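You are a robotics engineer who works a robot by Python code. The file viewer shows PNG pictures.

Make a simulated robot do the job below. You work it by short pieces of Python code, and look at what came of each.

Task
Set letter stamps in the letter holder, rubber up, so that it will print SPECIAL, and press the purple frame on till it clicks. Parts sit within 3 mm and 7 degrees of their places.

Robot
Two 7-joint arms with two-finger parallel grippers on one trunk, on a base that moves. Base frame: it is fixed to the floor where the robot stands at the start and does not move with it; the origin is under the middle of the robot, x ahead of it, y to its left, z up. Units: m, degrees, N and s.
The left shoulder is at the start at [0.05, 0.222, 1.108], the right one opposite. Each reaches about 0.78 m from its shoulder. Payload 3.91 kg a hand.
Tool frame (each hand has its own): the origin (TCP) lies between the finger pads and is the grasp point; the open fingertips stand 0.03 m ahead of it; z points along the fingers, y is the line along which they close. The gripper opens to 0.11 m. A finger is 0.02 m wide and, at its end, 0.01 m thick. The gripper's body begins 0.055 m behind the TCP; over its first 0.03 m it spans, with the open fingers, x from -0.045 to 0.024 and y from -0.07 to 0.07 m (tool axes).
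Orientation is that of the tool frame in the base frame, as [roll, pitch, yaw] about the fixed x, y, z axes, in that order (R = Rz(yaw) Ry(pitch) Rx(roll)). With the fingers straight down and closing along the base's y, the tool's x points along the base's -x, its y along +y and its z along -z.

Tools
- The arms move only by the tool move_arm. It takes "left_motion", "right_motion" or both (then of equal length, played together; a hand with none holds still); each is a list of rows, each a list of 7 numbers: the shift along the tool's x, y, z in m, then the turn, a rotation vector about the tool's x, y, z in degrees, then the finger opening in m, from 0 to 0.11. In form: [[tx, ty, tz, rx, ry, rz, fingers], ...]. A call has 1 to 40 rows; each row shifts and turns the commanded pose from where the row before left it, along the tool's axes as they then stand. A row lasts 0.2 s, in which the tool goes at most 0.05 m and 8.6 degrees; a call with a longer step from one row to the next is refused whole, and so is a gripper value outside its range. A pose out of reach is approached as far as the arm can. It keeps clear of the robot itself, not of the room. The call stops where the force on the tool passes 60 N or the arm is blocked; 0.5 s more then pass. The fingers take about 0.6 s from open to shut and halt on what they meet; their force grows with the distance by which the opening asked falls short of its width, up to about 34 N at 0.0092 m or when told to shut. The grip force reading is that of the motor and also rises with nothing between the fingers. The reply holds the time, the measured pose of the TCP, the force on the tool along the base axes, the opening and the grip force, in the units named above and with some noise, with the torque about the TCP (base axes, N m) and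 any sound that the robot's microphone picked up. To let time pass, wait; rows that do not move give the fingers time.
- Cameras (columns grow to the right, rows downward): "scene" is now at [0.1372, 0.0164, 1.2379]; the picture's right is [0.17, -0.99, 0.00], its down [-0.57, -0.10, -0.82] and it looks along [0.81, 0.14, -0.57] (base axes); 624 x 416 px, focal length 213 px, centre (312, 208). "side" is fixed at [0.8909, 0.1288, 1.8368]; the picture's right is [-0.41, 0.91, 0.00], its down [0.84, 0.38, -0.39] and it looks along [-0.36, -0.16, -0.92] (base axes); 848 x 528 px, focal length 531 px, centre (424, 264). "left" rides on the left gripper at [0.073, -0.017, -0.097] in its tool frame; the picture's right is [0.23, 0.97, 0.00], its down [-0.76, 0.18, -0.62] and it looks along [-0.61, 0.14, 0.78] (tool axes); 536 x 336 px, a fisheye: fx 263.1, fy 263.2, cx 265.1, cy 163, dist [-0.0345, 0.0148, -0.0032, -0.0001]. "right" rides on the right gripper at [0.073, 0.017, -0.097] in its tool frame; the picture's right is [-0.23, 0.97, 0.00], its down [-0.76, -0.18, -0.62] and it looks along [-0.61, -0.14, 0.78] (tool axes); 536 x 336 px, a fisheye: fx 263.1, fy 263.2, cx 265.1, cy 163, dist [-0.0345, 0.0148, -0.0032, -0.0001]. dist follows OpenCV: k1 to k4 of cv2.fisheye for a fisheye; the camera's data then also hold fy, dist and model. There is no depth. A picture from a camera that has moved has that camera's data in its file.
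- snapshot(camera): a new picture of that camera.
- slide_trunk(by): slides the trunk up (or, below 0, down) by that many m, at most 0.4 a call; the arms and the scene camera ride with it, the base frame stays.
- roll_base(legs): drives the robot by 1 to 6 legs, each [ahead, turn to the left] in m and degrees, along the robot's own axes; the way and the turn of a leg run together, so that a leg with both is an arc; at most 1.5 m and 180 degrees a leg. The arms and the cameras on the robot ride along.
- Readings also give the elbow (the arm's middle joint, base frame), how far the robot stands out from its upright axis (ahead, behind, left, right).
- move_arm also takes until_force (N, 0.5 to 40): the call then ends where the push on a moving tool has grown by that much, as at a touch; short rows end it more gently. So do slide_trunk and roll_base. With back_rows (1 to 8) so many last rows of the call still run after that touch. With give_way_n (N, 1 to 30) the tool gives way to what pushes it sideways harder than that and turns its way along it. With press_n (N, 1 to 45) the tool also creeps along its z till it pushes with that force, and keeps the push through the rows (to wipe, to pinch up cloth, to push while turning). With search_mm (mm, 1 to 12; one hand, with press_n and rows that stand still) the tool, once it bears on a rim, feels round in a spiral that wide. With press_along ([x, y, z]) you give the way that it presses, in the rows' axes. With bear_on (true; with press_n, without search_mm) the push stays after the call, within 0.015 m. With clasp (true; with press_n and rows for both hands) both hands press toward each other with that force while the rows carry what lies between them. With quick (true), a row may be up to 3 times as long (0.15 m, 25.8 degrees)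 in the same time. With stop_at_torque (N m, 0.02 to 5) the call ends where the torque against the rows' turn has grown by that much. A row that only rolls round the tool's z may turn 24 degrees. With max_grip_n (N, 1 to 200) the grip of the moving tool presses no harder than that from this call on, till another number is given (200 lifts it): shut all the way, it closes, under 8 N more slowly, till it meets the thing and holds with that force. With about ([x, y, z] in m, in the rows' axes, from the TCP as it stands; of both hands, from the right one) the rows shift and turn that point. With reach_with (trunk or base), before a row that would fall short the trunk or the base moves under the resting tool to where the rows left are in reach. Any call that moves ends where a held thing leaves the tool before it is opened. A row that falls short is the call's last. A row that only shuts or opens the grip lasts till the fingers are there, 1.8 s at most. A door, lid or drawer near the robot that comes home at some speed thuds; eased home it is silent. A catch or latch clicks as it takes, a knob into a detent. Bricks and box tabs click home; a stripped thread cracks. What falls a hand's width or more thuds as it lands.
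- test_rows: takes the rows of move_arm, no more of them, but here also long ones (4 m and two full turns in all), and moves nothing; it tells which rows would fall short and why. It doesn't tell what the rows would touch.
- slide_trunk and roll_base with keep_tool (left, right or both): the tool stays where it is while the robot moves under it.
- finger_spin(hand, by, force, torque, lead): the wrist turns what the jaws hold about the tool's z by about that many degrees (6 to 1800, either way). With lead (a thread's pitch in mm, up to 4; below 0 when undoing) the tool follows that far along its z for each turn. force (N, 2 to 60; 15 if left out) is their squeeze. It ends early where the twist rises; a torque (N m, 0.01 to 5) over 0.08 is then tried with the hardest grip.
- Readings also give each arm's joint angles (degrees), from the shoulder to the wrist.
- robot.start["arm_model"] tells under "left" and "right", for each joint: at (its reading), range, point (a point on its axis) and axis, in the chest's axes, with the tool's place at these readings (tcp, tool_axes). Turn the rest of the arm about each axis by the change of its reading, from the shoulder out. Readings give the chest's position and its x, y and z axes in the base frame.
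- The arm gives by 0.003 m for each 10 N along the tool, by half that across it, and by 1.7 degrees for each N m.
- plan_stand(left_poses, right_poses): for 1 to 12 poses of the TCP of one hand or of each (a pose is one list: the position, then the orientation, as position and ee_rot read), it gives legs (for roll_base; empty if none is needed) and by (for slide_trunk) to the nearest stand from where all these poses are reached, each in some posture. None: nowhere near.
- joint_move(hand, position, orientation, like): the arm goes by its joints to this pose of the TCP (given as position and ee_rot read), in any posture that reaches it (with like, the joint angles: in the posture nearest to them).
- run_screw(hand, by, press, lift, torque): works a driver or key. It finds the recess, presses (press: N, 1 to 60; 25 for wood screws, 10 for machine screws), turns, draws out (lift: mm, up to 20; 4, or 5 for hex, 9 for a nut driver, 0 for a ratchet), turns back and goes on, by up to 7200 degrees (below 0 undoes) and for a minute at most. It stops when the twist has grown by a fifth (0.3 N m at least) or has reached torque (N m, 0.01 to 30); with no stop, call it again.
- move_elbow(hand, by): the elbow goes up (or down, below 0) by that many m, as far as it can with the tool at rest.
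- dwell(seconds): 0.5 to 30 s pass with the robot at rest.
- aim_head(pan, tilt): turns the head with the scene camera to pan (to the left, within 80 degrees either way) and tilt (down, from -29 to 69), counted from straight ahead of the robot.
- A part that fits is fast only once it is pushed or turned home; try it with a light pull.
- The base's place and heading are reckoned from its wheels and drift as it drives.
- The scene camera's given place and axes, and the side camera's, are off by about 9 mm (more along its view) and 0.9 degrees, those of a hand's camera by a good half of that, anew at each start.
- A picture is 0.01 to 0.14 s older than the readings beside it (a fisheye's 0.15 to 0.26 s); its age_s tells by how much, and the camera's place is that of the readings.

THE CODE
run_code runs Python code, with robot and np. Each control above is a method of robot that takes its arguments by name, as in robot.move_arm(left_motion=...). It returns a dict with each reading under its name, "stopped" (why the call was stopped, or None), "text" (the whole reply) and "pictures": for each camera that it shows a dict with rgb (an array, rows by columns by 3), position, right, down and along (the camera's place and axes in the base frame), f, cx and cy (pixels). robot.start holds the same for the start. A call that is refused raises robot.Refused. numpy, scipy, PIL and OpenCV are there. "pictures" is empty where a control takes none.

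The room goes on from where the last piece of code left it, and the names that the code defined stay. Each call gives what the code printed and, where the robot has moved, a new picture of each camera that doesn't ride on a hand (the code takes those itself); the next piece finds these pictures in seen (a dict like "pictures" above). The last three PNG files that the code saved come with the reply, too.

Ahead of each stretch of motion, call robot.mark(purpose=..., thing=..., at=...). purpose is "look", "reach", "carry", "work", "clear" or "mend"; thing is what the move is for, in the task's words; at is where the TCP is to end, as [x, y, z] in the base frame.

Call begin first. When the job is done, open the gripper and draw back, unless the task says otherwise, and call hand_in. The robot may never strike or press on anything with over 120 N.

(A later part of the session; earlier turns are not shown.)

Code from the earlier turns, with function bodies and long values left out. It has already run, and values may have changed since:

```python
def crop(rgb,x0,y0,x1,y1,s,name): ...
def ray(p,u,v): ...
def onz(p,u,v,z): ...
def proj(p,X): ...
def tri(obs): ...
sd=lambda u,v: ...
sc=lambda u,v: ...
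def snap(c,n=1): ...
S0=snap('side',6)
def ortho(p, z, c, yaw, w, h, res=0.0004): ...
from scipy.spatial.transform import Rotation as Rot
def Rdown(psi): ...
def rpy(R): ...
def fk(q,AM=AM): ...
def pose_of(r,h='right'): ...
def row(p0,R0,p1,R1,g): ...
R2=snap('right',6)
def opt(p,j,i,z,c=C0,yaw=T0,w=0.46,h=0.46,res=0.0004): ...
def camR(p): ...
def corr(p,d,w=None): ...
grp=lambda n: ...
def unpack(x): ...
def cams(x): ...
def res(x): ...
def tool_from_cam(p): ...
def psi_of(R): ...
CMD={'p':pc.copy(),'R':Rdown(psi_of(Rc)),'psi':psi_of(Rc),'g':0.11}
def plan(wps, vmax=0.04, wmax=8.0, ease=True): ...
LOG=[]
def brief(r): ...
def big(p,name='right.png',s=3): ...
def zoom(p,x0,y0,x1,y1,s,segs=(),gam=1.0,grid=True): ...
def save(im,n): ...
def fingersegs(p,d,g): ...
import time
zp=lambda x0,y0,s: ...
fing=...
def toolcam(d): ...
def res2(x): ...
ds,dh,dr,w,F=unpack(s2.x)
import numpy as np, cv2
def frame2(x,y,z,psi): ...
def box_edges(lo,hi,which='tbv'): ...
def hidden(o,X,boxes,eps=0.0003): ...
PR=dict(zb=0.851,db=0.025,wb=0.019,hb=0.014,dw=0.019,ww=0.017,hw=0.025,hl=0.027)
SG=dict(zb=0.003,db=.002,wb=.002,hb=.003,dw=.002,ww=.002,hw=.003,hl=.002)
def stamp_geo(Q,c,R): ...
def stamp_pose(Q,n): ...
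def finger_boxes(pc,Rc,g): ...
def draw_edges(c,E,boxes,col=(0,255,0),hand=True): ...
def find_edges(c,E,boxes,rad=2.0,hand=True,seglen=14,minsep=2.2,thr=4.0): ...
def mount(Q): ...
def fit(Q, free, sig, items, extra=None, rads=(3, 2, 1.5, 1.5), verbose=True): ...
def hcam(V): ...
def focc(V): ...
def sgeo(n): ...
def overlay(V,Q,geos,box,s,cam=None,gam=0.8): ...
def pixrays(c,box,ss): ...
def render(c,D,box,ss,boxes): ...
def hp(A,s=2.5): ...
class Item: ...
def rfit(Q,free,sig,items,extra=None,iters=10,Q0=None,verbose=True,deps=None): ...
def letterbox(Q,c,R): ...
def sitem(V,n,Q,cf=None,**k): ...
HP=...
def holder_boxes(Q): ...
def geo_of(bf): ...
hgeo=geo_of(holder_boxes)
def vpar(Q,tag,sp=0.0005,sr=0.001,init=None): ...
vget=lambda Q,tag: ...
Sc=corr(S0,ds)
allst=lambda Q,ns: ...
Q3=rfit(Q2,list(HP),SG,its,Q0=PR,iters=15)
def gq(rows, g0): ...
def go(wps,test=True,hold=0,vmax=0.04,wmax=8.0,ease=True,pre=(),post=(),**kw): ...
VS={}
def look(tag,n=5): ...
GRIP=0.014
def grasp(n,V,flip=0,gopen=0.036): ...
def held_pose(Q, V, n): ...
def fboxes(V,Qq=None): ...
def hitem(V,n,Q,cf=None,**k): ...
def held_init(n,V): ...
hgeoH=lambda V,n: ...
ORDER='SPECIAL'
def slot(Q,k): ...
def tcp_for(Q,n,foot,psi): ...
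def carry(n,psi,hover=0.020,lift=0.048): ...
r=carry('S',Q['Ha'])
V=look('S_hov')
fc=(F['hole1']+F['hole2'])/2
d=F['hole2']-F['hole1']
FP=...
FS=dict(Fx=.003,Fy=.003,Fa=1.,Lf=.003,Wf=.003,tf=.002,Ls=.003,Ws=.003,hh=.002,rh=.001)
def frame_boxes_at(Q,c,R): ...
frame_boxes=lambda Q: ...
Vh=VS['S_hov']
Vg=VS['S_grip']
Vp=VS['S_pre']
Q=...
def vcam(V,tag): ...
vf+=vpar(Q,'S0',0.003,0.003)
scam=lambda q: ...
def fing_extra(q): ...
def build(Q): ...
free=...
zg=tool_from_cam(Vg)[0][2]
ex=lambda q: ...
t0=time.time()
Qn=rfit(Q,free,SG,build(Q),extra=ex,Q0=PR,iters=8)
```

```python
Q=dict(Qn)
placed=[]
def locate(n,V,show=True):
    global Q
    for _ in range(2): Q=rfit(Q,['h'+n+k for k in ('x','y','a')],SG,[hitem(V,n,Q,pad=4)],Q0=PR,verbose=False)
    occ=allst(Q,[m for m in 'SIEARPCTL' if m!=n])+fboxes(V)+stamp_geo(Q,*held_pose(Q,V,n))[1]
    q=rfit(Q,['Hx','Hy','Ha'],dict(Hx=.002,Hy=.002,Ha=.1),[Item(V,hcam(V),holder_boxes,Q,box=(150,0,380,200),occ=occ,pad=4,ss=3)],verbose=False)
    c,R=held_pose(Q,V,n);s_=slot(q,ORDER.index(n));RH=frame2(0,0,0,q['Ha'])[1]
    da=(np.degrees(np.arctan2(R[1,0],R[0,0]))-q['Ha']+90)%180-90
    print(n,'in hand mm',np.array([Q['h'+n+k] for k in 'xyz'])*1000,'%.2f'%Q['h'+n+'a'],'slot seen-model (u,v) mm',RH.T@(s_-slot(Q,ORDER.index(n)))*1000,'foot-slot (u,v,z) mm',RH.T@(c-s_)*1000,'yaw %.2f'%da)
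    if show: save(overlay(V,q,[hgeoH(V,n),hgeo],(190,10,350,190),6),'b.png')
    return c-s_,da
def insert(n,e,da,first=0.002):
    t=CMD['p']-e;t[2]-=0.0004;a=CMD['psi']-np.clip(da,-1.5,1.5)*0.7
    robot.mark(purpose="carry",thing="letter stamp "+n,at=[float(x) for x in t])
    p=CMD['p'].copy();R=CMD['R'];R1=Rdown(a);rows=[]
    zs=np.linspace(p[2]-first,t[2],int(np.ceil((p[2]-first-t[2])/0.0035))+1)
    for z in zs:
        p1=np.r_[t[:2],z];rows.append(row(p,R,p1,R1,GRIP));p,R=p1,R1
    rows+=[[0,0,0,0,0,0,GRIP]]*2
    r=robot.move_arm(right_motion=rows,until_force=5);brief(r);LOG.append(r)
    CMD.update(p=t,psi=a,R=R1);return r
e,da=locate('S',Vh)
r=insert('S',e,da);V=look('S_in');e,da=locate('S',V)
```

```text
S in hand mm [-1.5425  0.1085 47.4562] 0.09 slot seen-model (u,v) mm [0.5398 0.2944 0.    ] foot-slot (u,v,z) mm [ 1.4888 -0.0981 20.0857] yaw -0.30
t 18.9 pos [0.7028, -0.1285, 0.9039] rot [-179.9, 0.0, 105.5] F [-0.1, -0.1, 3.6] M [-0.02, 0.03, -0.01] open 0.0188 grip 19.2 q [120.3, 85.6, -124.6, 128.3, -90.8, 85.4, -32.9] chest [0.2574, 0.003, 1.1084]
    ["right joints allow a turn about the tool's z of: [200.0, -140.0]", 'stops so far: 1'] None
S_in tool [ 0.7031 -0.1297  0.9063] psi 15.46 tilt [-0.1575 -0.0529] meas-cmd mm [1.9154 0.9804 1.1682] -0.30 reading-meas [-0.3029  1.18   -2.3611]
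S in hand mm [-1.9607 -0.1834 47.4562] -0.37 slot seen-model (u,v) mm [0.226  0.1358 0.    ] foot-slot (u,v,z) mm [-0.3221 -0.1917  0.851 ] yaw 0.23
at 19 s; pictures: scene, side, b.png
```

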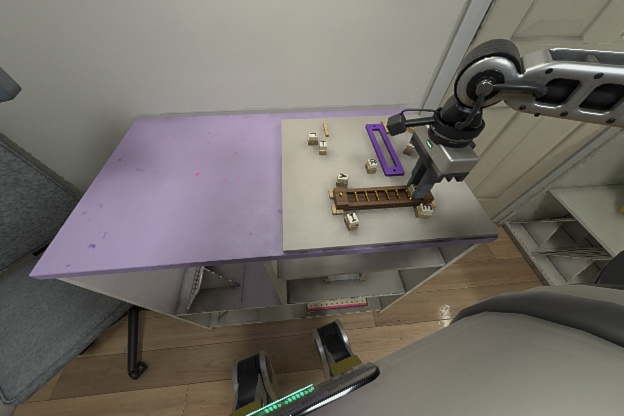

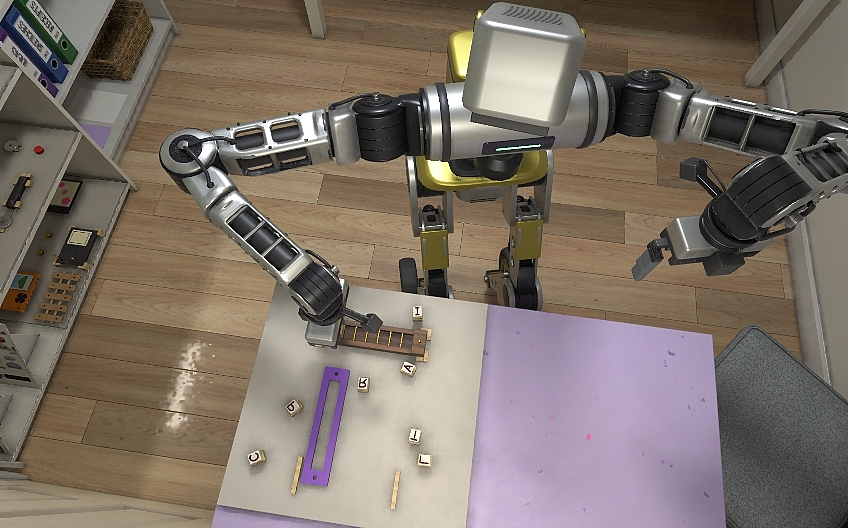

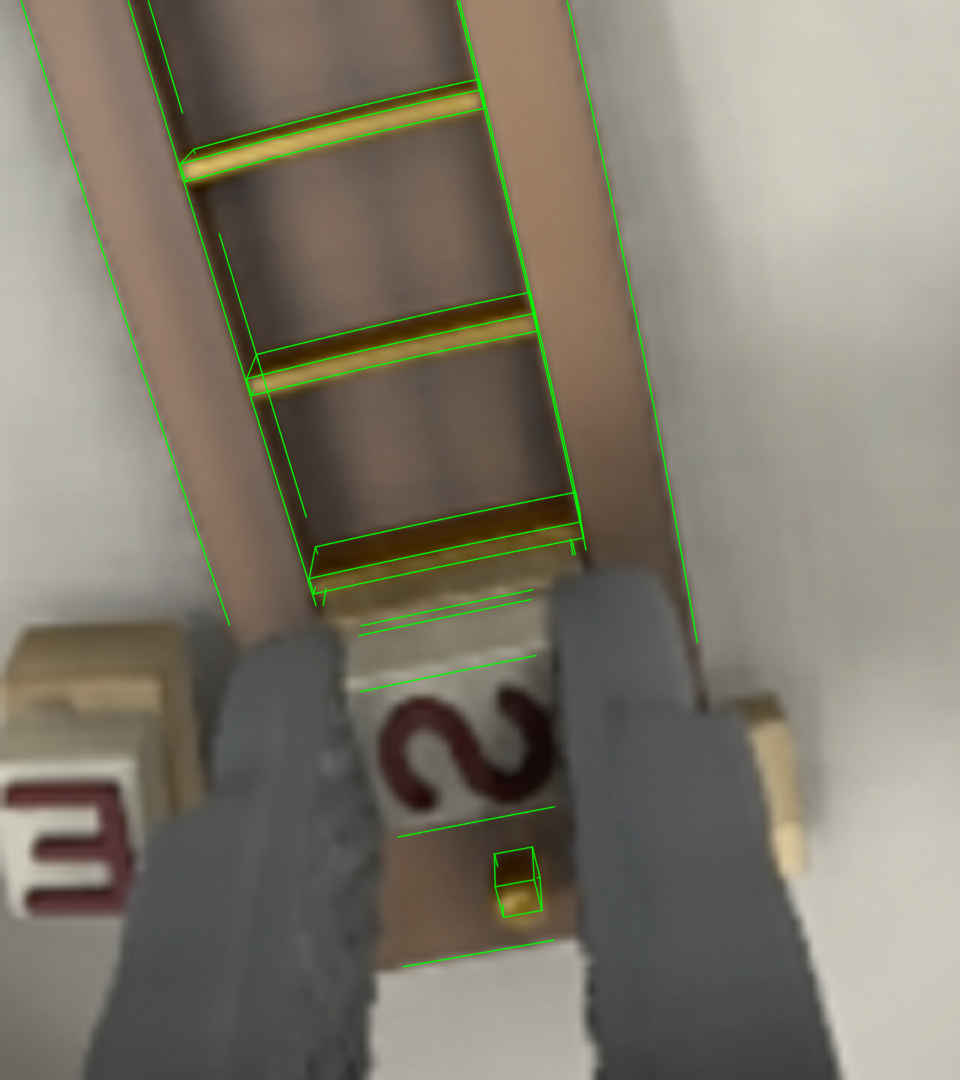

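```python
Q['hf']=0.0078
GO=0.034
def record_placed(n):
    s_=slot(Q,ORDER.index(n));Q[n+'x'],Q[n+'y'],Q[n+'a']=s_[0],s_[1],Q['Ha'];placed.append(n)
def stamp_pose(Q,n): return frame2(Q[n+'x'],Q[n+'y'],Q['zb']+(Q['hf'] if n in placed else 0),Q[n+'a'])
OFF=np.array([0.0018,0.0008,0.0])
def grasp_pt(n): return np.array([Q[n+'x'],Q[n+'y'],Q['zb']+Q['hb']+0.0025+0.0303])
def release(n,up=0.022):
    p=CMD['p'].copy()
    robot.mark(purpose="clear",thing="letter stamp "+n,at=[float(x) for x in p+[0,0,up]])
def reach_wps(n,psi,off=OFF,zt=0.940):
    p=CMD['p'].copy();t=grasp_pt(n)-off;a0=CMD['psi']
    d=t-p;d[2]=0;L=np.linalg.norm(d);u=d/L;e=min(0.015,L/5)
    return [(p+[0,0,0.018],a0,GO),(np.r_[(p+u*e)[:2],zt],a0+(psi-a0)*0.1,GO),(np.r_[(t-u*e)[:2],zt],a0+(psi-a0)*0.93,GO),(t+[0,0,0.02],psi,GO),(t,psi,GO)],t
def let_go_and_reach(prev,n,psi,off=OFF):
    w,t=reach_wps(n,psi,off)
    robot.mark(purpose="clear",thing="letter stamp "+prev,at=[float(x) for x in CMD['p']])
    r=robot.move_arm(right_motion=[[0,0,0,0,0,0,GO]]);CMD['g']=GO;brief(r);record_placed(prev)
    robot.mark(purpose="reach",thing="letter stamp "+n,at=[float(x) for x in t+off])
    return go(w,vmax=0.028,hold=1)
w_,t_=reach_wps('P',Q['Pa']);print(robot.test_rows(right_motion=plan(w_,0.028)[0])['text'])
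r=let_go_and_reach('S','P',Q['Pa']);V=look('P_pre')
def check_pre(n,V):
    global Q
    old=np.array([Q[n+k] for k in 'xya'])
    for _ in range(2): Q=rfit(Q,[n+k for k in 'xya'],SG,[Item(V,hcam(V),lambda q:stamp_geo(q,*stamp_pose(q,n))[1],Q,occ=fboxes(V),letters=letterbox(Q,*stamp_pose(Q,n)),pad=4)],verbose=False)
    pc,Rc=tool_from_cam(V);e=grasp_pt(n)-pc-np.r_[Rc[:2,2]*0.026,0]
    print(n,'moved by fit',(np.array([Q[n+k] for k in 'xya'])-old)*[1000,1000,1],'stamp - tool (tool axes) mm',Rc.T@e*1000,'yaw %.2f'%((Q[n+'a']-psi_of(Rc)+90)%180-90))
    save(overlay(V,Q,[sgeo(n)],(190,60,350,190),6),'a.png');return e
e=check_pre('P',V)
```

```text
every row is in reach
t 19.5 pos [0.703, -0.1294, 0.9032] rot [-179.7, -0.1, 106.0] F [-0.1, -0.7, 0.3] M [-0.01, -0.04, -0.02] open 0.034 grip 0.0 q [120.2, 85.6, -124.6, 128.3, -90.9, 85.2, -33.3] chest [0.2575, 0.003, 1.1083]
    ["right joints allow a turn about the tool's z of: [200.0, -140.0]", 'stops so far: 1'] None
t 21.7 pos [0.856, -0.1368, 0.8957] rot [-179.8, 0.3, 65.7] F [-0.1, 0.0, -0.2] M [0.02, -0.03, -0.01] open 0.034 grip 0.0 q [113.2, 68.1, -124.3, 89.5, -81.2, 77.9, -17.3] chest [0.2582, 0.0032, 1.1043]
    ["right joints allow a turn about the tool's z of: [190.0, -150.0]", 'stops so far: 1'] None
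P_pre tool [ 0.8575 -0.1374  0.8982] psi -24.28 tilt [-0.2425 -0.1555] meas-cmd mm [1.7122 1.7381 0.496 ] 0.02 reading-meas [-1.4785  0.6168 -2.4555]
P moved by fit [ 1.357   1.0622 -0.0255] stamp - tool (tool axes) mm [0.8188 1.3387 0.4888] yaw -0.04
at 22 s; pictures: scene, side, a.png
```

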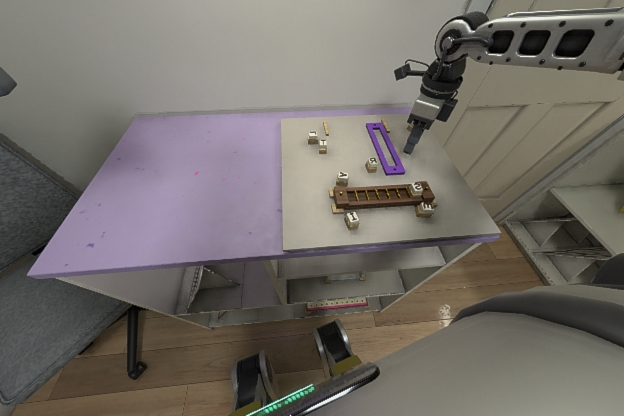

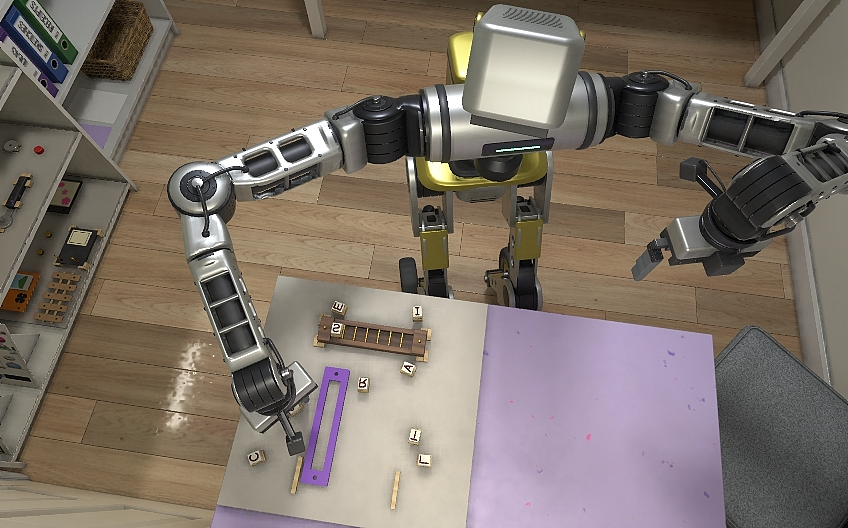

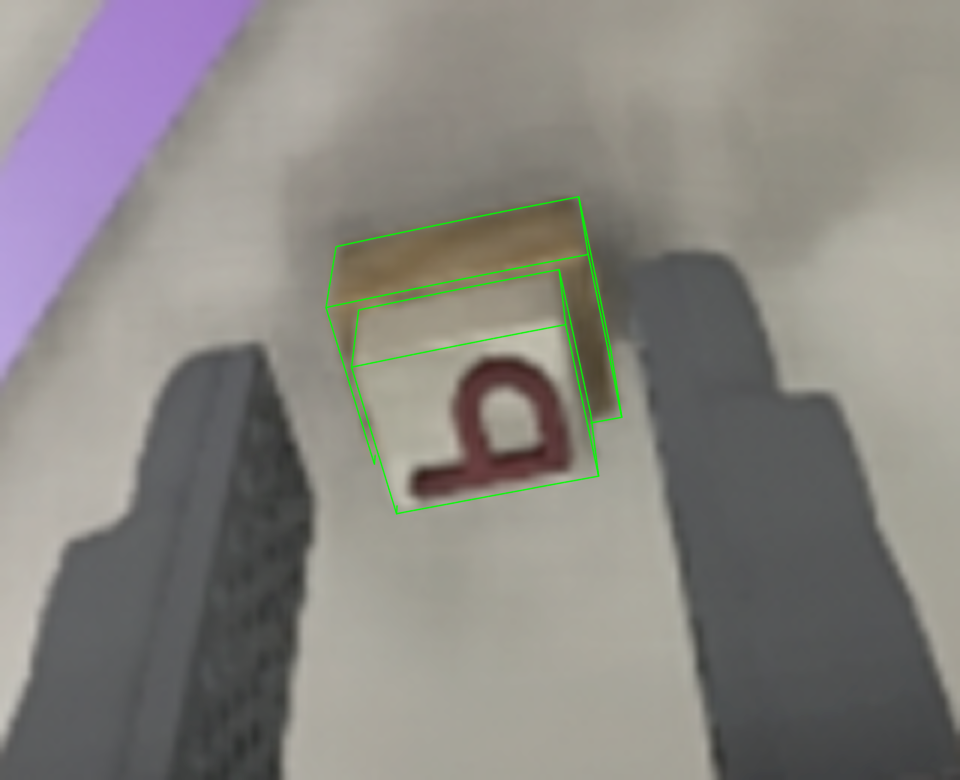

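```python
def close_on(n,e):
    t=CMD['p']+np.r_[e[:2],0] if np.linalg.norm(e[:2])>0.0008 else CMD['p'].copy()
    robot.mark(purpose="reach",thing="letter stamp "+n,at=[float(x) for x in grasp_pt(n)])
    rows=[row(CMD['p'],CMD['R'],t,CMD['R'],GRIP),[0,0,0,0,0,0,GRIP]]
    r=robot.move_arm(right_motion=rows);brief(r);LOG.append(r);CMD.update(p=t,g=GRIP)
    V=look(n+'_grip');held_init(n,V)
    global Q
    for _ in range(2): Q=rfit(Q,['h'+n+k for k in ('x','y','a')],SG,[hitem(V,n,Q,pad=4)],Q0=PR,verbose=_==1)
    save(overlay(V,Q,[hgeoH(V,n)],(220,80,320,160),7),'a.png')
    assert 0.0175<r['right_opening']<0.0205
    return V
def carry(n,psi,hover=0.016,lift=0.048,off=OFF):
    k=ORDER.index(n);t=tcp_for(Q,n,slot(Q,k)+[0,0,hover],psi)-off;p=CMD['p'].copy();zt=p[2]+lift;a0=CMD['psi']
    d=t-p;d[2]=0;L=np.linalg.norm(d);u=d/L;e=min(0.012,L/5)
    robot.mark(purpose="carry",thing="letter stamp "+n,at=[float(x) for x in tcp_for(Q,n,slot(Q,k),psi)])
    w=[(p+[0,0,lift*0.62],a0,GRIP),(np.r_[(p+u*e*2)[:2],zt],a0+(psi-a0)*min(0.25,2*e/L),GRIP),(np.r_[(t-u*e*0.7)[:2],zt],a0+(psi-a0)*0.95,GRIP),(np.r_[t[:2],Q['zb']+0.036+Q['h'+n+'z']],psi,GRIP),(t,psi,GRIP)]
    return go(w,vmax=0.028,hold=2)
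V=close_on('P',e)
r=carry('P',Q['Ha']);V=look('P_hov');e,da=locate('P',V)
```

```text
t 22.2 pos [0.8573, -0.1368, 0.8969] rot [179.8, 0.0, 65.8] F [0.2, -0.6, 1.4] M [0.02, 0.02, -0.02] open 0.0192 grip 17.6 q [113.2, 68.1, -124.3, 89.4, -81.4, 77.6, -17.3] chest [0.2582, 0.0032, 1.1043]
    ["right joints allow a turn about the tool's z of: [190.0, -150.0]", 'stops so far: 1'] None
P_grip tool [ 0.8586 -0.1373  0.8985] psi -24.40 tilt [ 0.2646 -0.0091] meas-cmd mm [1.2843 1.6913 0.8402] -0.11 reading-meas [-1.3055  0.469  -1.5997]
hPx=-0.0001(0.0001) hPy=0.0003(0.0001) hPa=0.0080(0.4122)
iters 1 rms [4.3] of [5.7]
t 24.6 pos [0.6942, -0.1102, 0.9207] rot [-179.9, 0.0, 105.8] F [-0.1, 0.4, -0.2] M [0.01, -0.02, 0.0] open 0.0191 grip 17.2 q [119.0, 82.1, -120.2, 129.5, -87.9, 86.5, -29.0] chest [0.2585, 0.003, 1.1084]
    ["right joints allow a turn about the tool's z of: [200.0, -140.0]", 'stops so far: 1'] None
P_hov tool [ 0.6961 -0.1115  0.9215] psi 15.77 tilt [-0.0733  0.0023] meas-cmd mm [ 0.7741 -0.3408 -0.8071] 0.09 reading-meas [-1.8585  1.2684 -0.7926]
P in hand mm [-0.2978  0.1625 47.5166] -0.28 slot seen-model (u,v) mm [ 0.4538 -0.6206  0.    ] foot-slot (u,v,z) mm [-1.9752 -0.4166 15.1926] yaw 0.44
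at 25 s; pictures: scene, side, a.png, b.png
```

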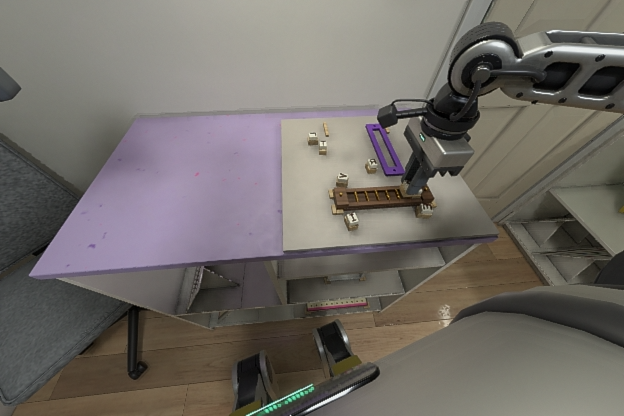

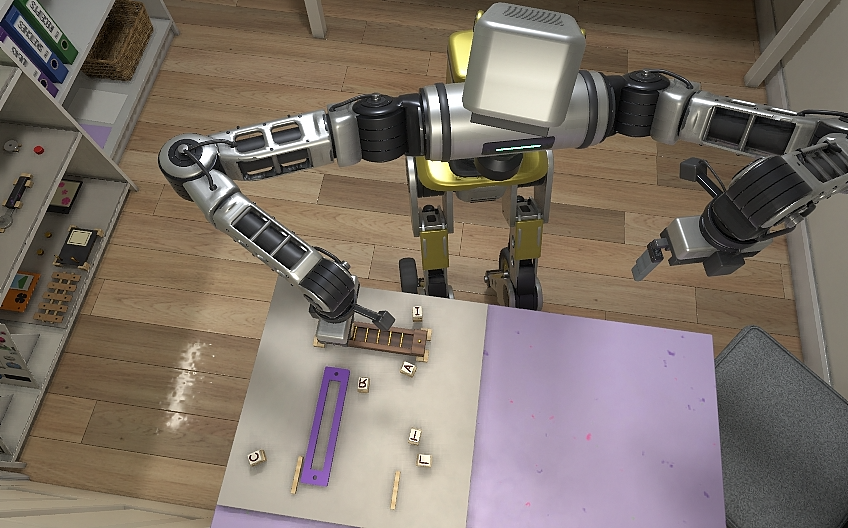

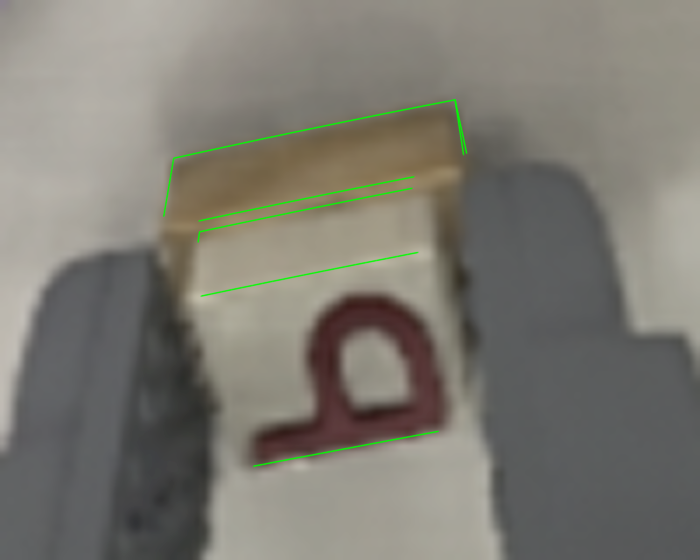

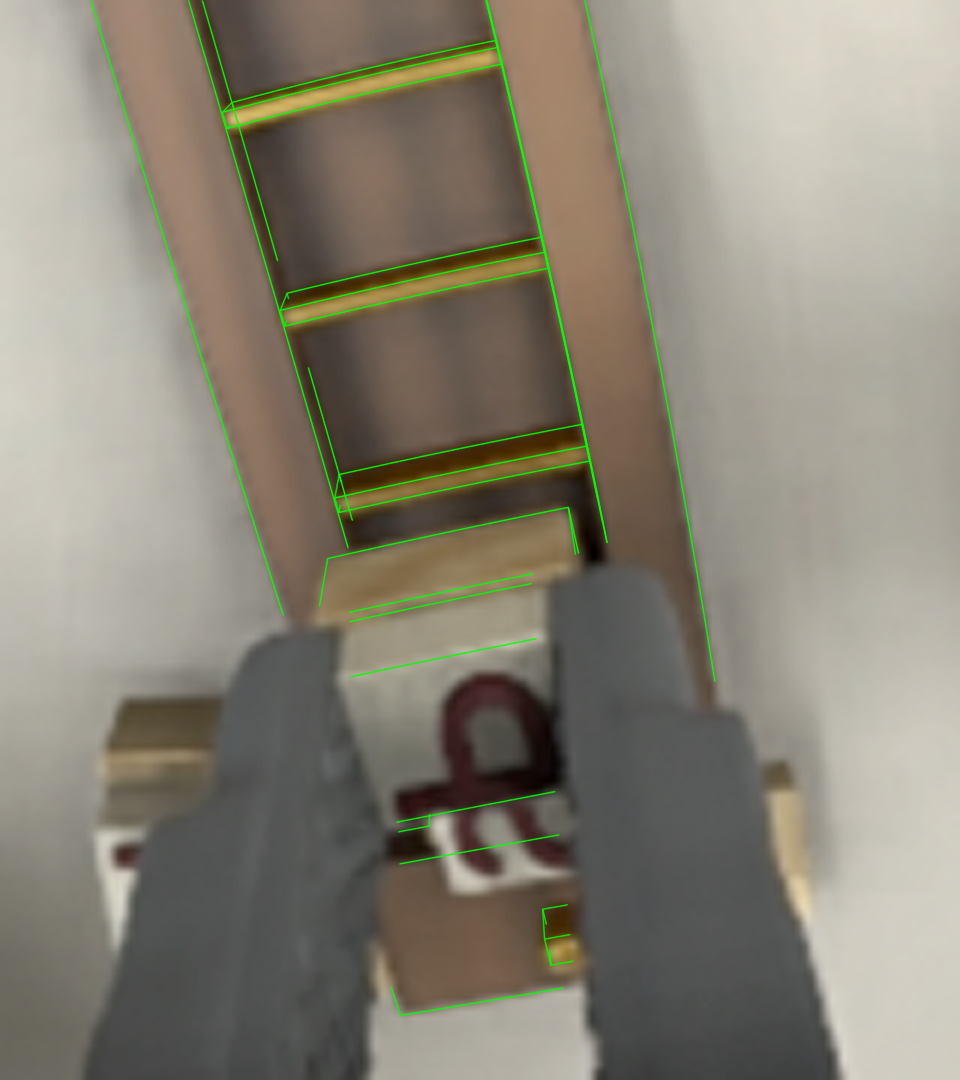

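```python
def insert(n,e,da,first=0.001,gain=0.88):
    t=CMD['p']-e*[gain,gain,1];t[2]-=0.0003;a=CMD['psi']-np.clip(da,-1.5,1.5)*0.5
    robot.mark(purpose="carry",thing="letter stamp "+n,at=[float(x) for x in t])
    p=CMD['p'].copy();R=CMD['R'];R1=Rdown(a);rows=[]
    zs=np.linspace(p[2]-first,t[2],int(np.ceil((p[2]-first-t[2])/0.0033))+1)
    for z in zs:
        p1=np.r_[t[:2],z];rows.append(row(p,R,p1,R1,GRIP));p,R=p1,R1
    rows+=[[0,0,0,0,0,0,GRIP]]*2
    r=robot.move_arm(right_motion=rows,until_force=5);brief(r);LOG.append(r)
    CMD.update(p=t,psi=a,R=R1);return r
def seated(n,V):
    occ=allst(Q,[m for m in 'SIEARPCTL' if m!=n])+fboxes(V)+stamp_geo(Q,*held_pose(Q,V,n))[1]
    q=rfit(Q,['Hx','Hy','Ha'],dict(Hx=.002,Hy=.002,Ha=.1),[Item(V,hcam(V),holder_boxes,Q,box=(150,0,380,200),occ=occ,pad=4,ss=3)],verbose=False)
    c,R=held_pose(Q,V,n);s_=slot(q,ORDER.index(n));RH=frame2(0,0,0,q['Ha'])[1]
    print(n,'slot seen-model mm',RH.T@(s_-slot(Q,ORDER.index(n)))*1000,'foot-slot (u,v,z) mm',RH.T@(c-s_)*1000,'yaw %.2f'%((np.degrees(np.arctan2(R[1,0],R[0,0]))-q['Ha']+90)%180-90))
    save(overlay(V,q,[hgeoH(V,n),hgeo],(190,10,350,190),6),'b.png');return c-s_
r=insert('P',e,da);V=look('P_in');e=seated('P',V)
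```

```text
t 26.4 pos [0.6977, -0.1087, 0.9055] rot [-179.8, 0.0, 105.7] F [0.3, 0.6, 0.2] M [0.01, -0.01, 0.01] open 0.0191 grip 17.4 q [116.5, 81.3, -121.3, 128.8, -90.0, 83.7, -28.7] chest [0.2585, 0.003, 1.1084]
    ["right joints allow a turn about the tool's z of: [200.0, -140.0]", 'stops so far: 1'] None
P_in tool [ 0.6976 -0.1092  0.9057] psi 15.77 tilt [-0.0616 -0.081 ] meas-cmd mm [ 0.7141  1.0972 -1.1048] 0.31 reading-meas [ 0.1261  0.5097 -0.2023]
P slot seen-model mm [0.3661 0.1985 0.    ] foot-slot (u,v,z) mm [ 0.1722  0.4615 -0.5972] yaw 0.30
at 26 s; pictures: scene, side, b.png
```

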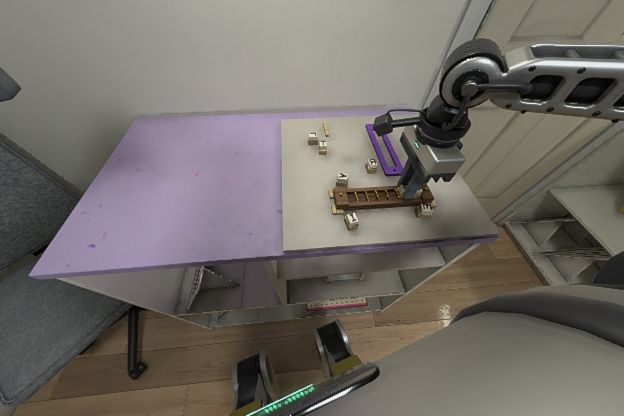

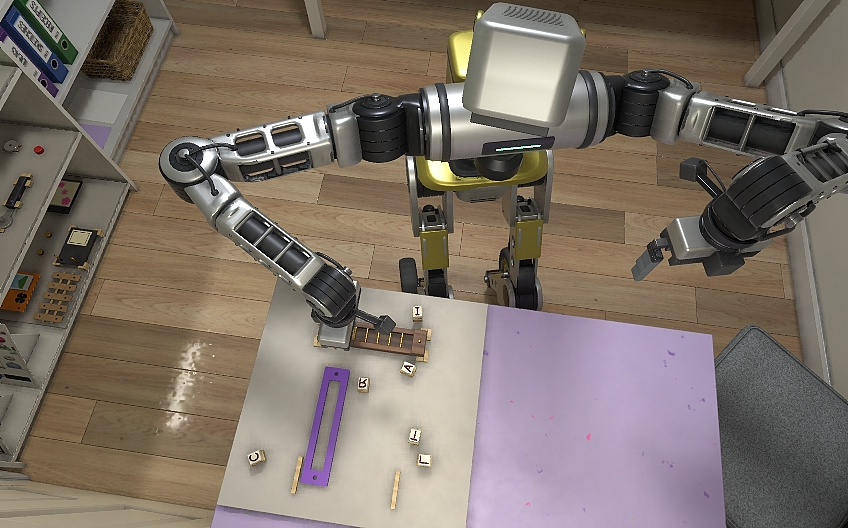

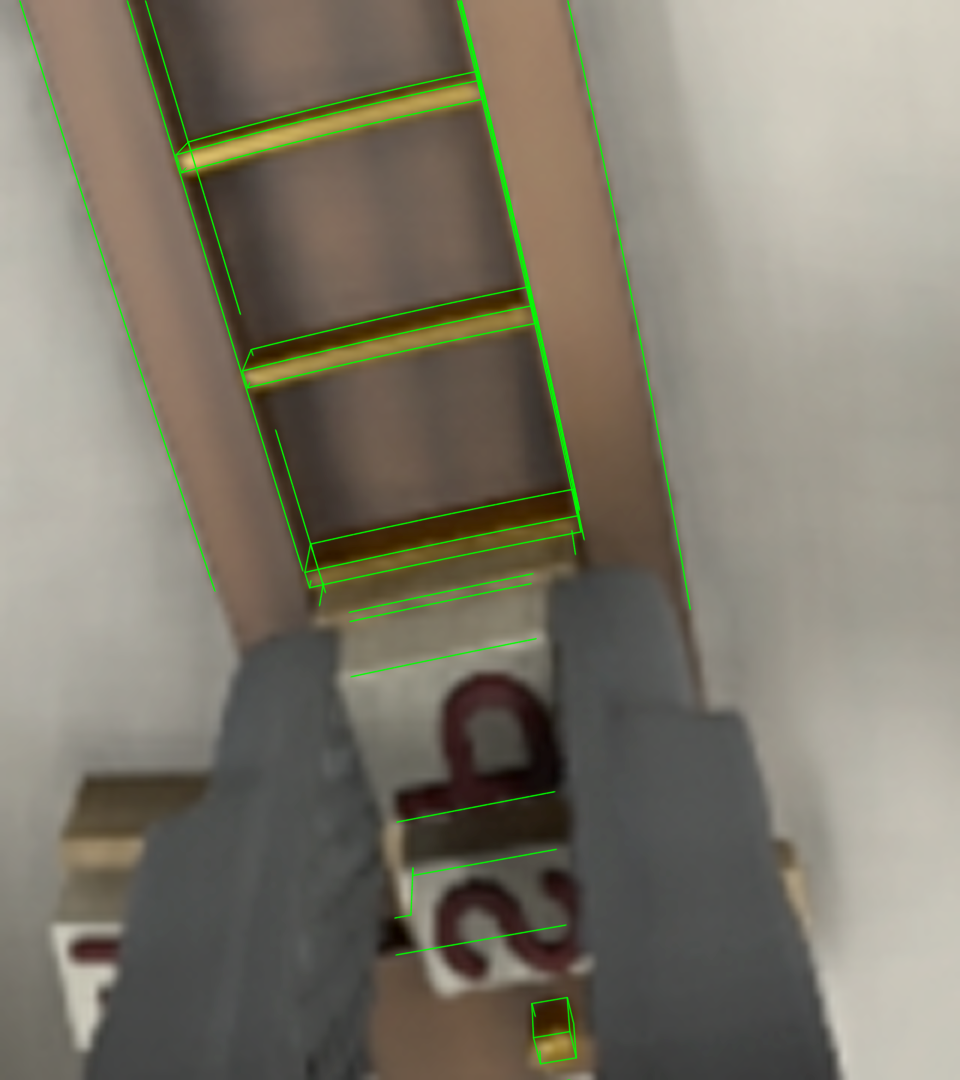

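```python
OFF=np.array([0.0012,0.0006,-0.0003])
def pretest(n,psi):
    w_,t_=reach_wps(n,psi,OFF);t=robot.test_rows(right_motion=plan(w_,0.028)[0])['text'];print(t);assert 'every row is in reach' in t
pretest('E',Q['Ea'])
r=let_go_and_reach('P','E',Q['Ea'],OFF);V=look('E_pre');e=check_pre('E',V);big(V)
```

```text
every row is in reach
t 27.0 pos [0.6977, -0.1087, 0.9055] rot [-179.8, 0.0, 105.7] F [0.0, -1.3, 0.0] M [-0.02, 0.02, -0.02] open 0.0341 grip 0.0 q [116.5, 81.3, -121.3, 128.8, -90.0, 83.7, -28.7] chest [0.2585, 0.003, 1.1084]
    ["right joints allow a turn about the tool's z of: [200.0, -140.0]", 'stops so far: 1'] None
t 30.0 pos [0.6618, -0.1473, 0.8932] rot [179.8, 0.1, -175.1] F [0.7, 0.1, 0.8] M [-0.02, 0.01, 0.04] open 0.0341 grip 0.0 q [112.0, 94.3, -116.6, 137.8, -94.6, 88.0, -110.4] chest [0.257, 0.0037, 1.1052]
    ["right joints allow a turn about the tool's z of: [280.0, -60.0]", 'stops so far: 1'] None
E_pre tool [ 0.6599 -0.1479  0.8963] psi 94.94 tilt [0.1047 0.0435] meas-cmd mm [-1.1908  2.0067 -1.6318] 0.18 reading-meas [ 1.9304  0.5792 -3.1277]
E moved by fit [-2.7022  1.0372 -1.2456] stamp - tool (tool axes) mm [ 0.3885 -0.3561 -1.3327] yaw -1.42
at 30 s; pictures: scene, side, a.png, right.png
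```

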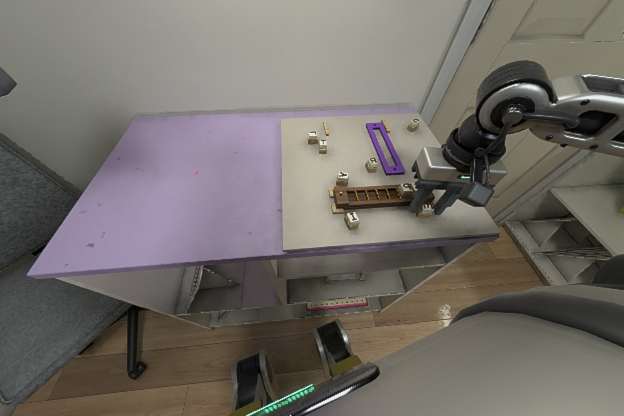

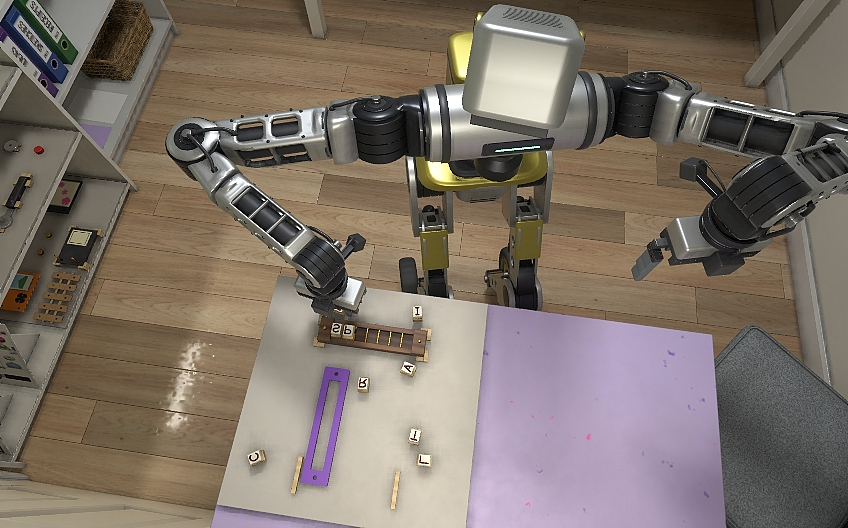

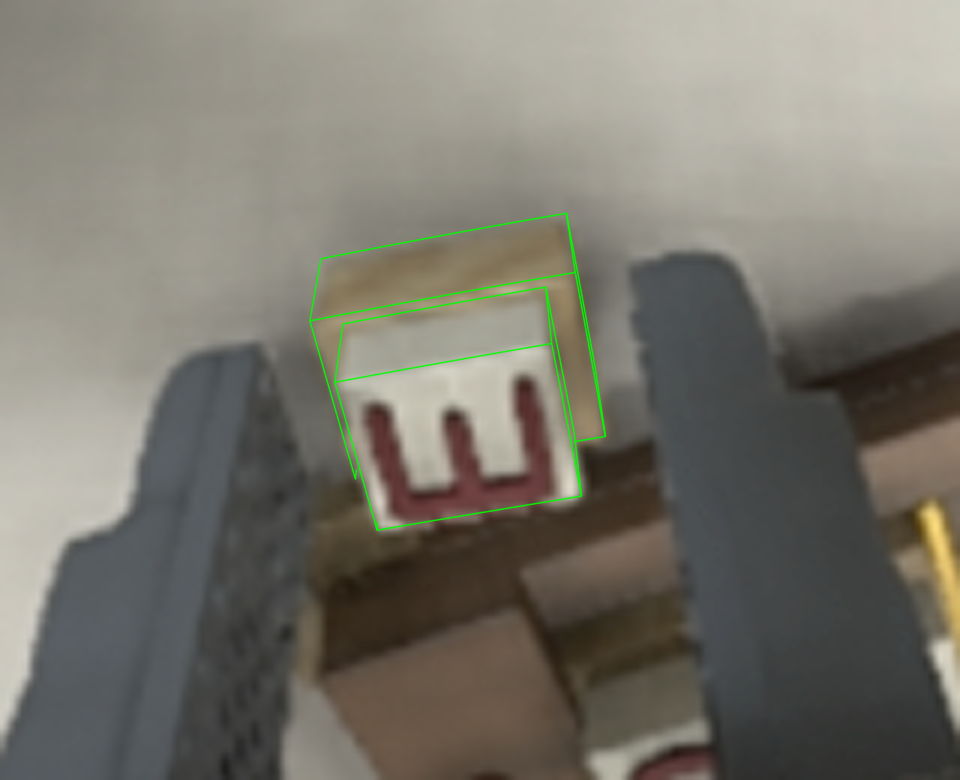

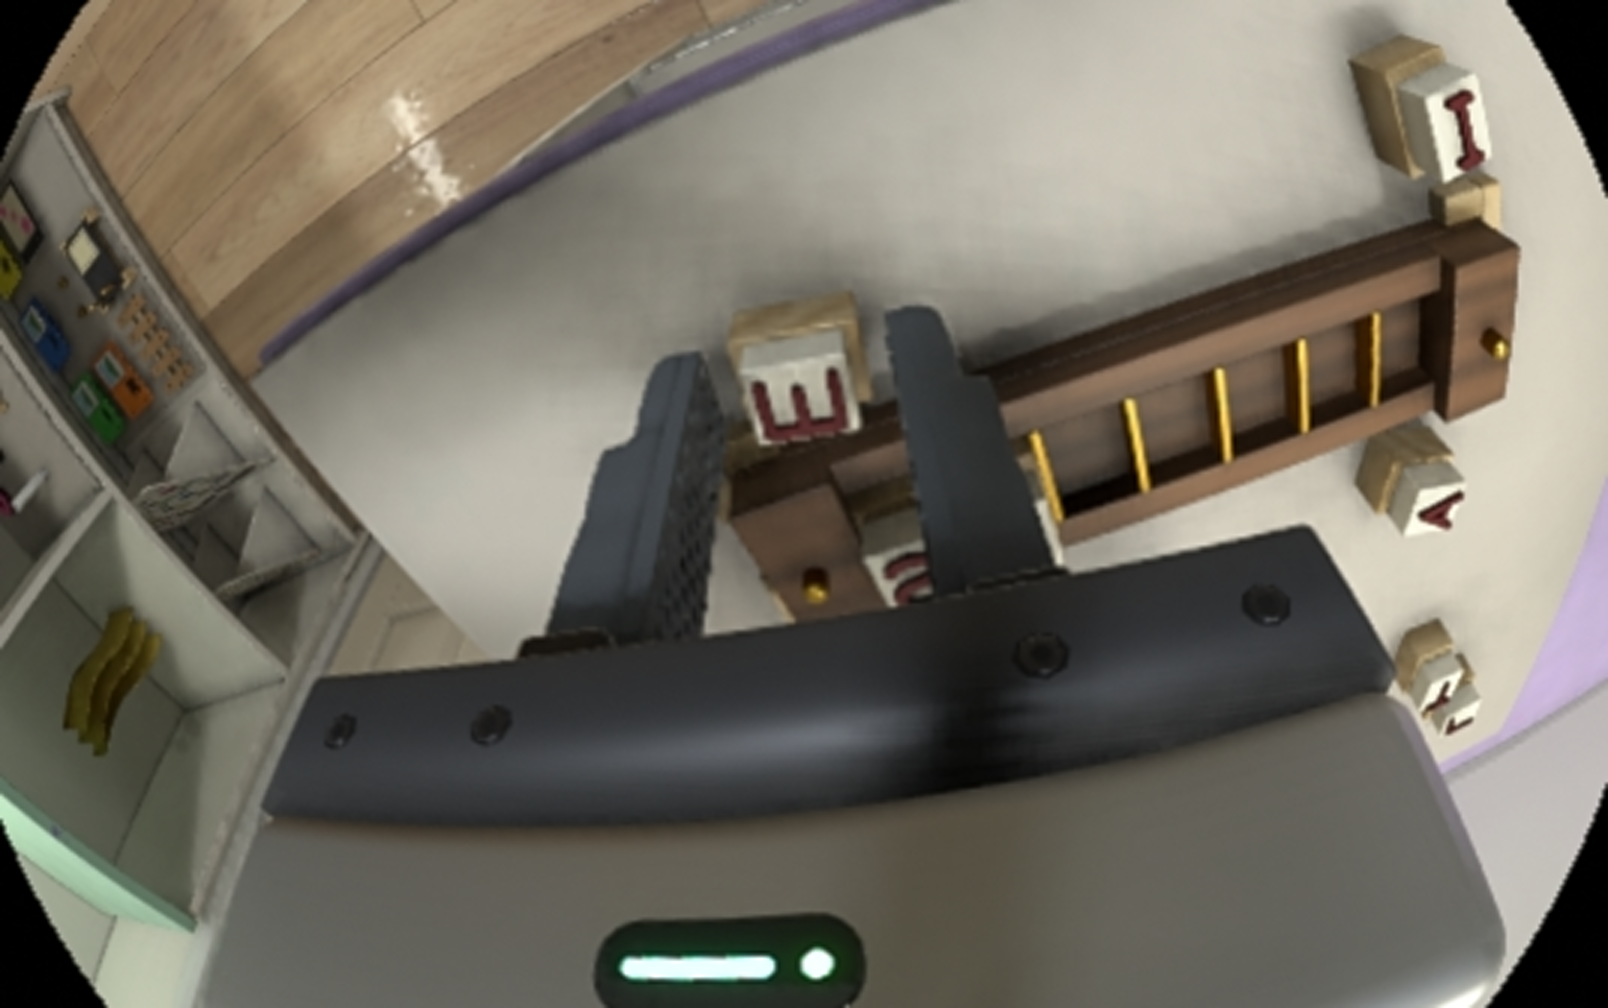

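```python
def viewfit(V,tag,items_fn,sp=0.002,sr=0.004):
    q=dict(Q);fr=vpar(q,tag,sp,sr);cf=vcam(V,tag)
    for _ in range(2): q=rfit(q,fr,SG,items_fn(q,cf),Q0=PR,verbose=_==1)
    c0=corr(V,mount(q));c1=cf(q);dR=Rot.from_matrix(camR(c1)@camR(c0).T)
    pc,Rc=tool_from_cam(V);p1=c1['position']+dR.apply(pc-c0['position'])
    print('true tcp - camera-derived (base) mm',(p1-pc)*1000,'rot deg',dR.as_rotvec(degrees=True));return q,cf
q,cf=viewfit(V,'Ep',lambda q,cf:[Item(V,cf,holder_boxes,q,box=(235,60,520,210),occ=allst(q,'SIEARPCTL')+fboxes(V),pad=4,ss=3)]+[sitem(V,n,q,cf=cf,pad=4) for n in 'IA'])
save(overlay(V,Q,[hgeo,sgeo('I'),sgeo('A'),sgeo('S'),sgeo('E')],(230,5,520,215),5),'a.png')
save(overlay(V,q,[hgeo,sgeo('I'),sgeo('A'),sgeo('S'),sgeo('E')],(230,5,520,215),5,cam=cf(q)),'b.png')
```

```text
vEp0=0.0017(0.0000) vEp1=-0.0012(0.0000) vEp2=-0.0017(0.0000) vEp3=-0.0122(0.0002) vEp4=-0.0101(0.0001) vEp5=0.0061(0.0002)
iters 6 rms [12.4, 8.9, 9.7] of [17.0, 16.3, 16.8]
true tcp - camera-derived (base) mm [-0.6742  0.5474  1.5327] rot deg [-0.3316 -0.6606 -0.6285]
at 30 s; pictures: a.png, b.png
```

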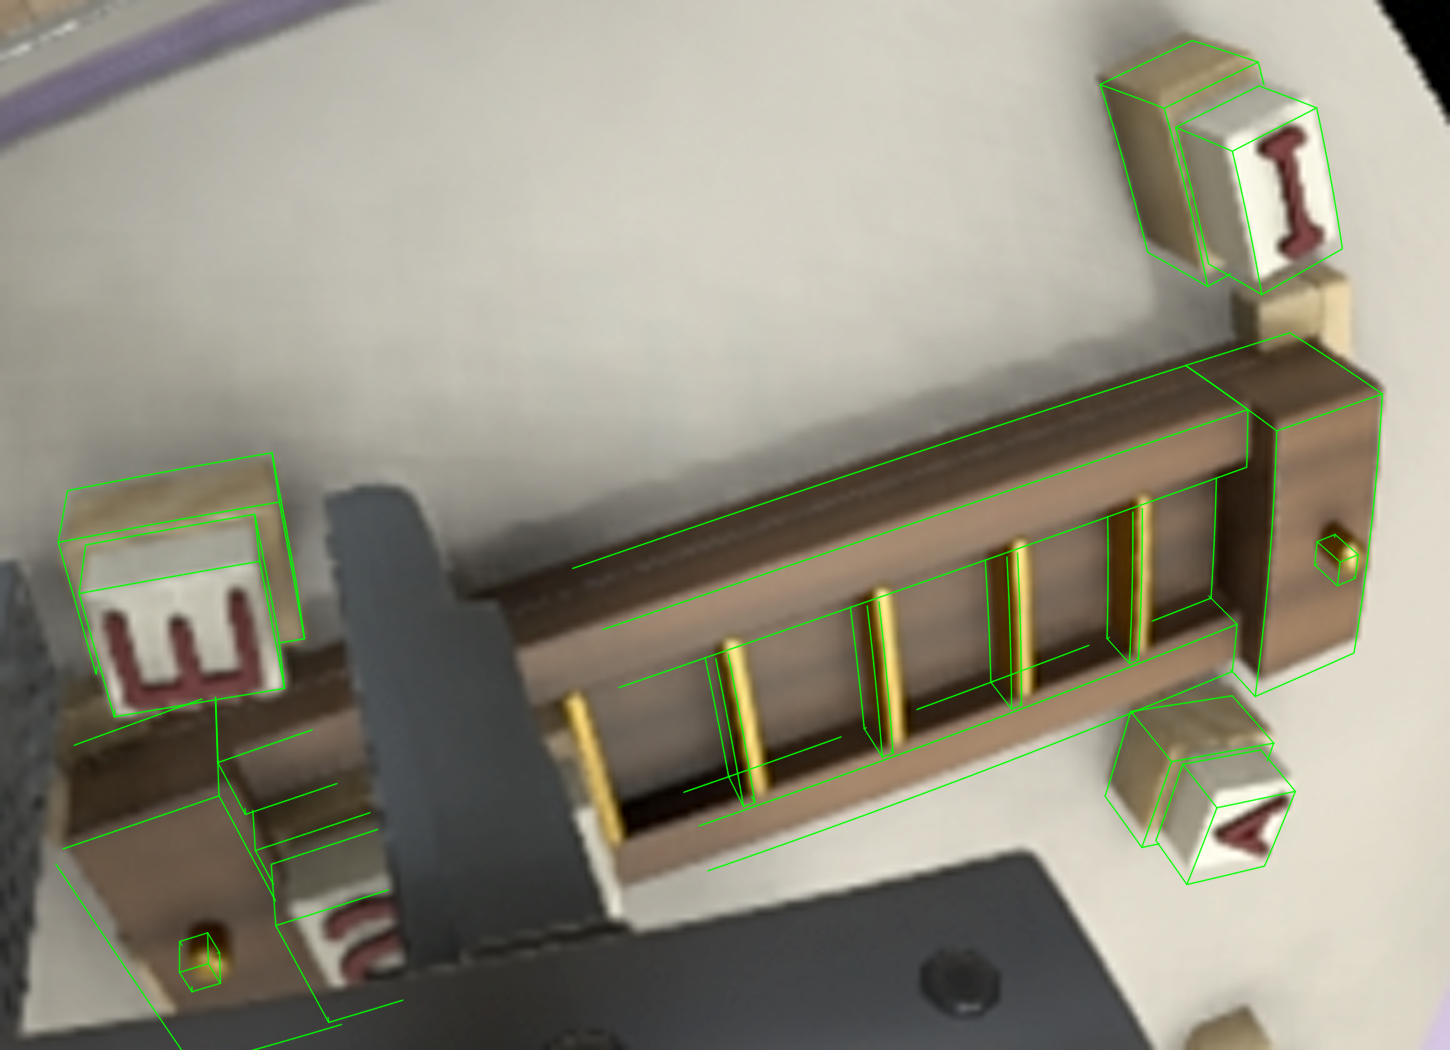

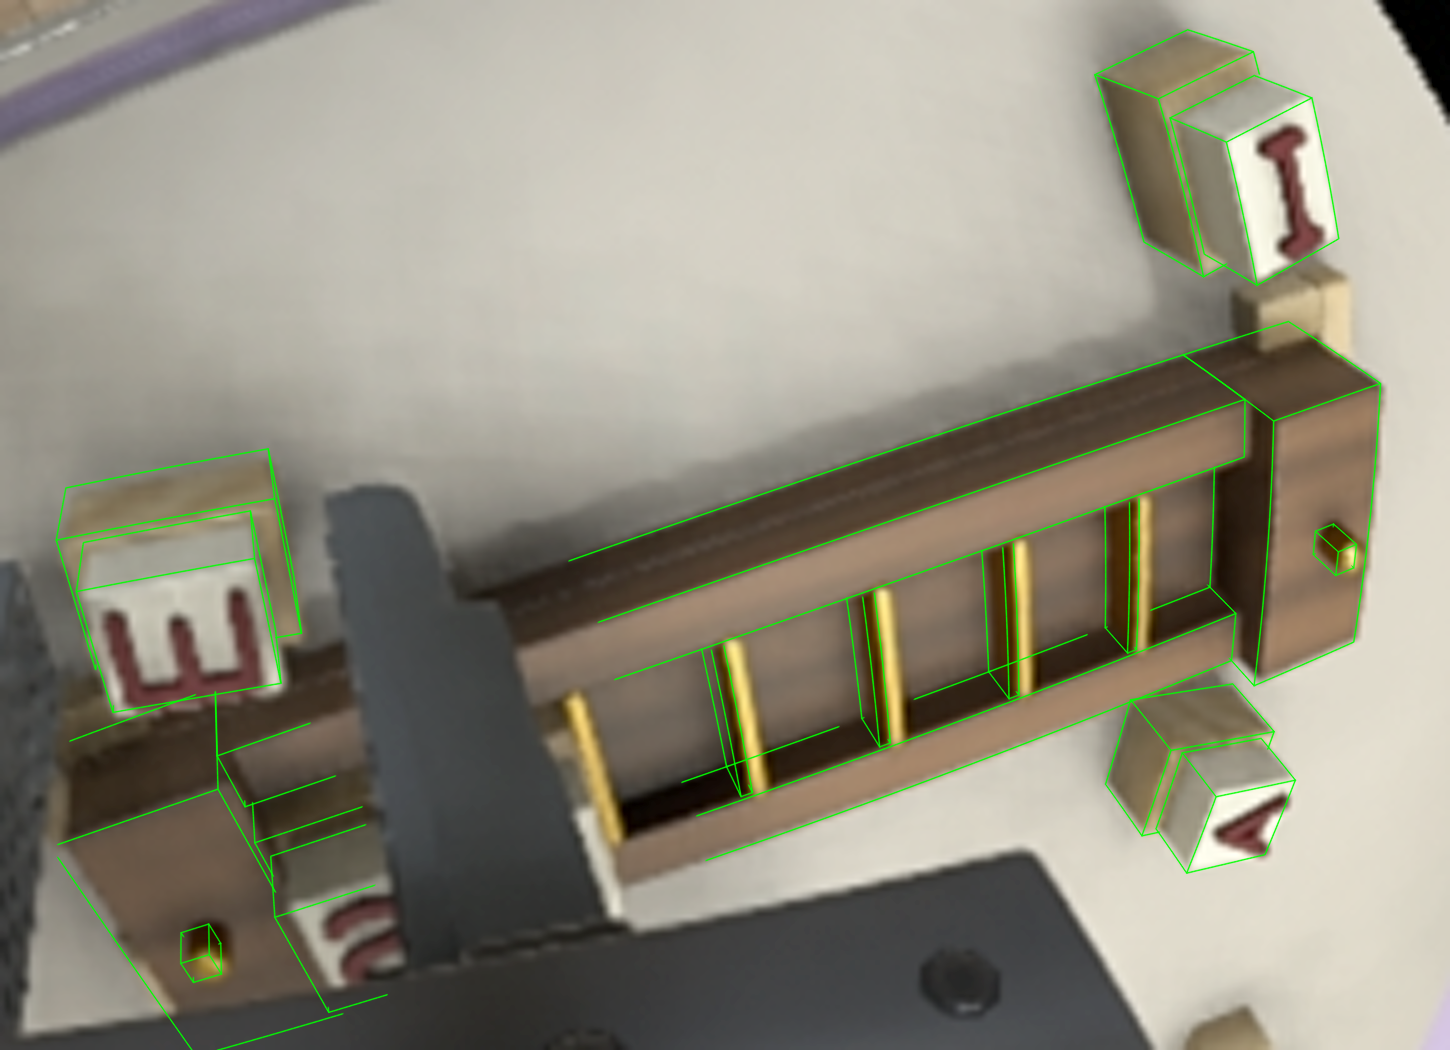

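```python
def viewfit(V,tag,items_fn,sp=0.002,sr=0.004,shift=(0,0,0)):
    q=dict(Q);fr=vpar(q,tag,sp,sr);cf=vcam(V,tag);d=camR(V).T@np.array(shift)
    for i in range(3): q[fr[i]]=d[i]
    q=rfit(q,fr[:3],SG,items_fn(q,cf),Q0=PR,verbose=False)
    print('translation only (base) mm',camR(V)@vget(q,tag)[:3]*1000)
    q=rfit(q,fr,SG,items_fn(q,cf),Q0=PR)
    c0=corr(V,mount(q));c1=cf(q);dR=Rot.from_matrix(camR(c1)@camR(c0).T)
    pc,Rc=tool_from_cam(V);p1=c1['position']+dR.apply(pc-c0['position'])
    print('true tcp - camera-derived (base) mm',(p1-pc)*1000,'rot deg',dR.as_rotvec(degrees=True));return q,cf
q,cf=viewfit(V,'Ep',lambda q,cf:[Item(V,cf,holder_boxes,q,box=(235,60,520,210),occ=allst(q,'SIEARPCTL')+fboxes(V),pad=4,ss=3)]+[sitem(V,n,q,cf=cf,pad=4) for n in 'IA'],shift=(0.002,-0.0012,0))
save(overlay(V,q,[hgeo,sgeo('I'),sgeo('A'),sgeo('S'),sgeo('E')],(230,5,520,215),5,cam=cf(q)),'b.png')
print(V['age_s'])
```

```text
translation only (base) mm [ 1.1675 -1.8362  1.4295]
vEp0=-0.0018(0.0000) vEp1=0.0017(0.0000) vEp2=-0.0003(0.0000) vEp3=-0.0001(0.0002) vEp4=0.0004(0.0001) vEp5=0.0027(0.0001)
iters 6 rms [7.6, 15.4, 12.0] of [17.1, 16.5, 16.9]
true tcp - camera-derived (base) mm [ 0.887  -1.9244  1.3472] rot deg [ 0.113  -0.0208 -0.1039]
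0.198
at 30 s; pictures: b.png
```

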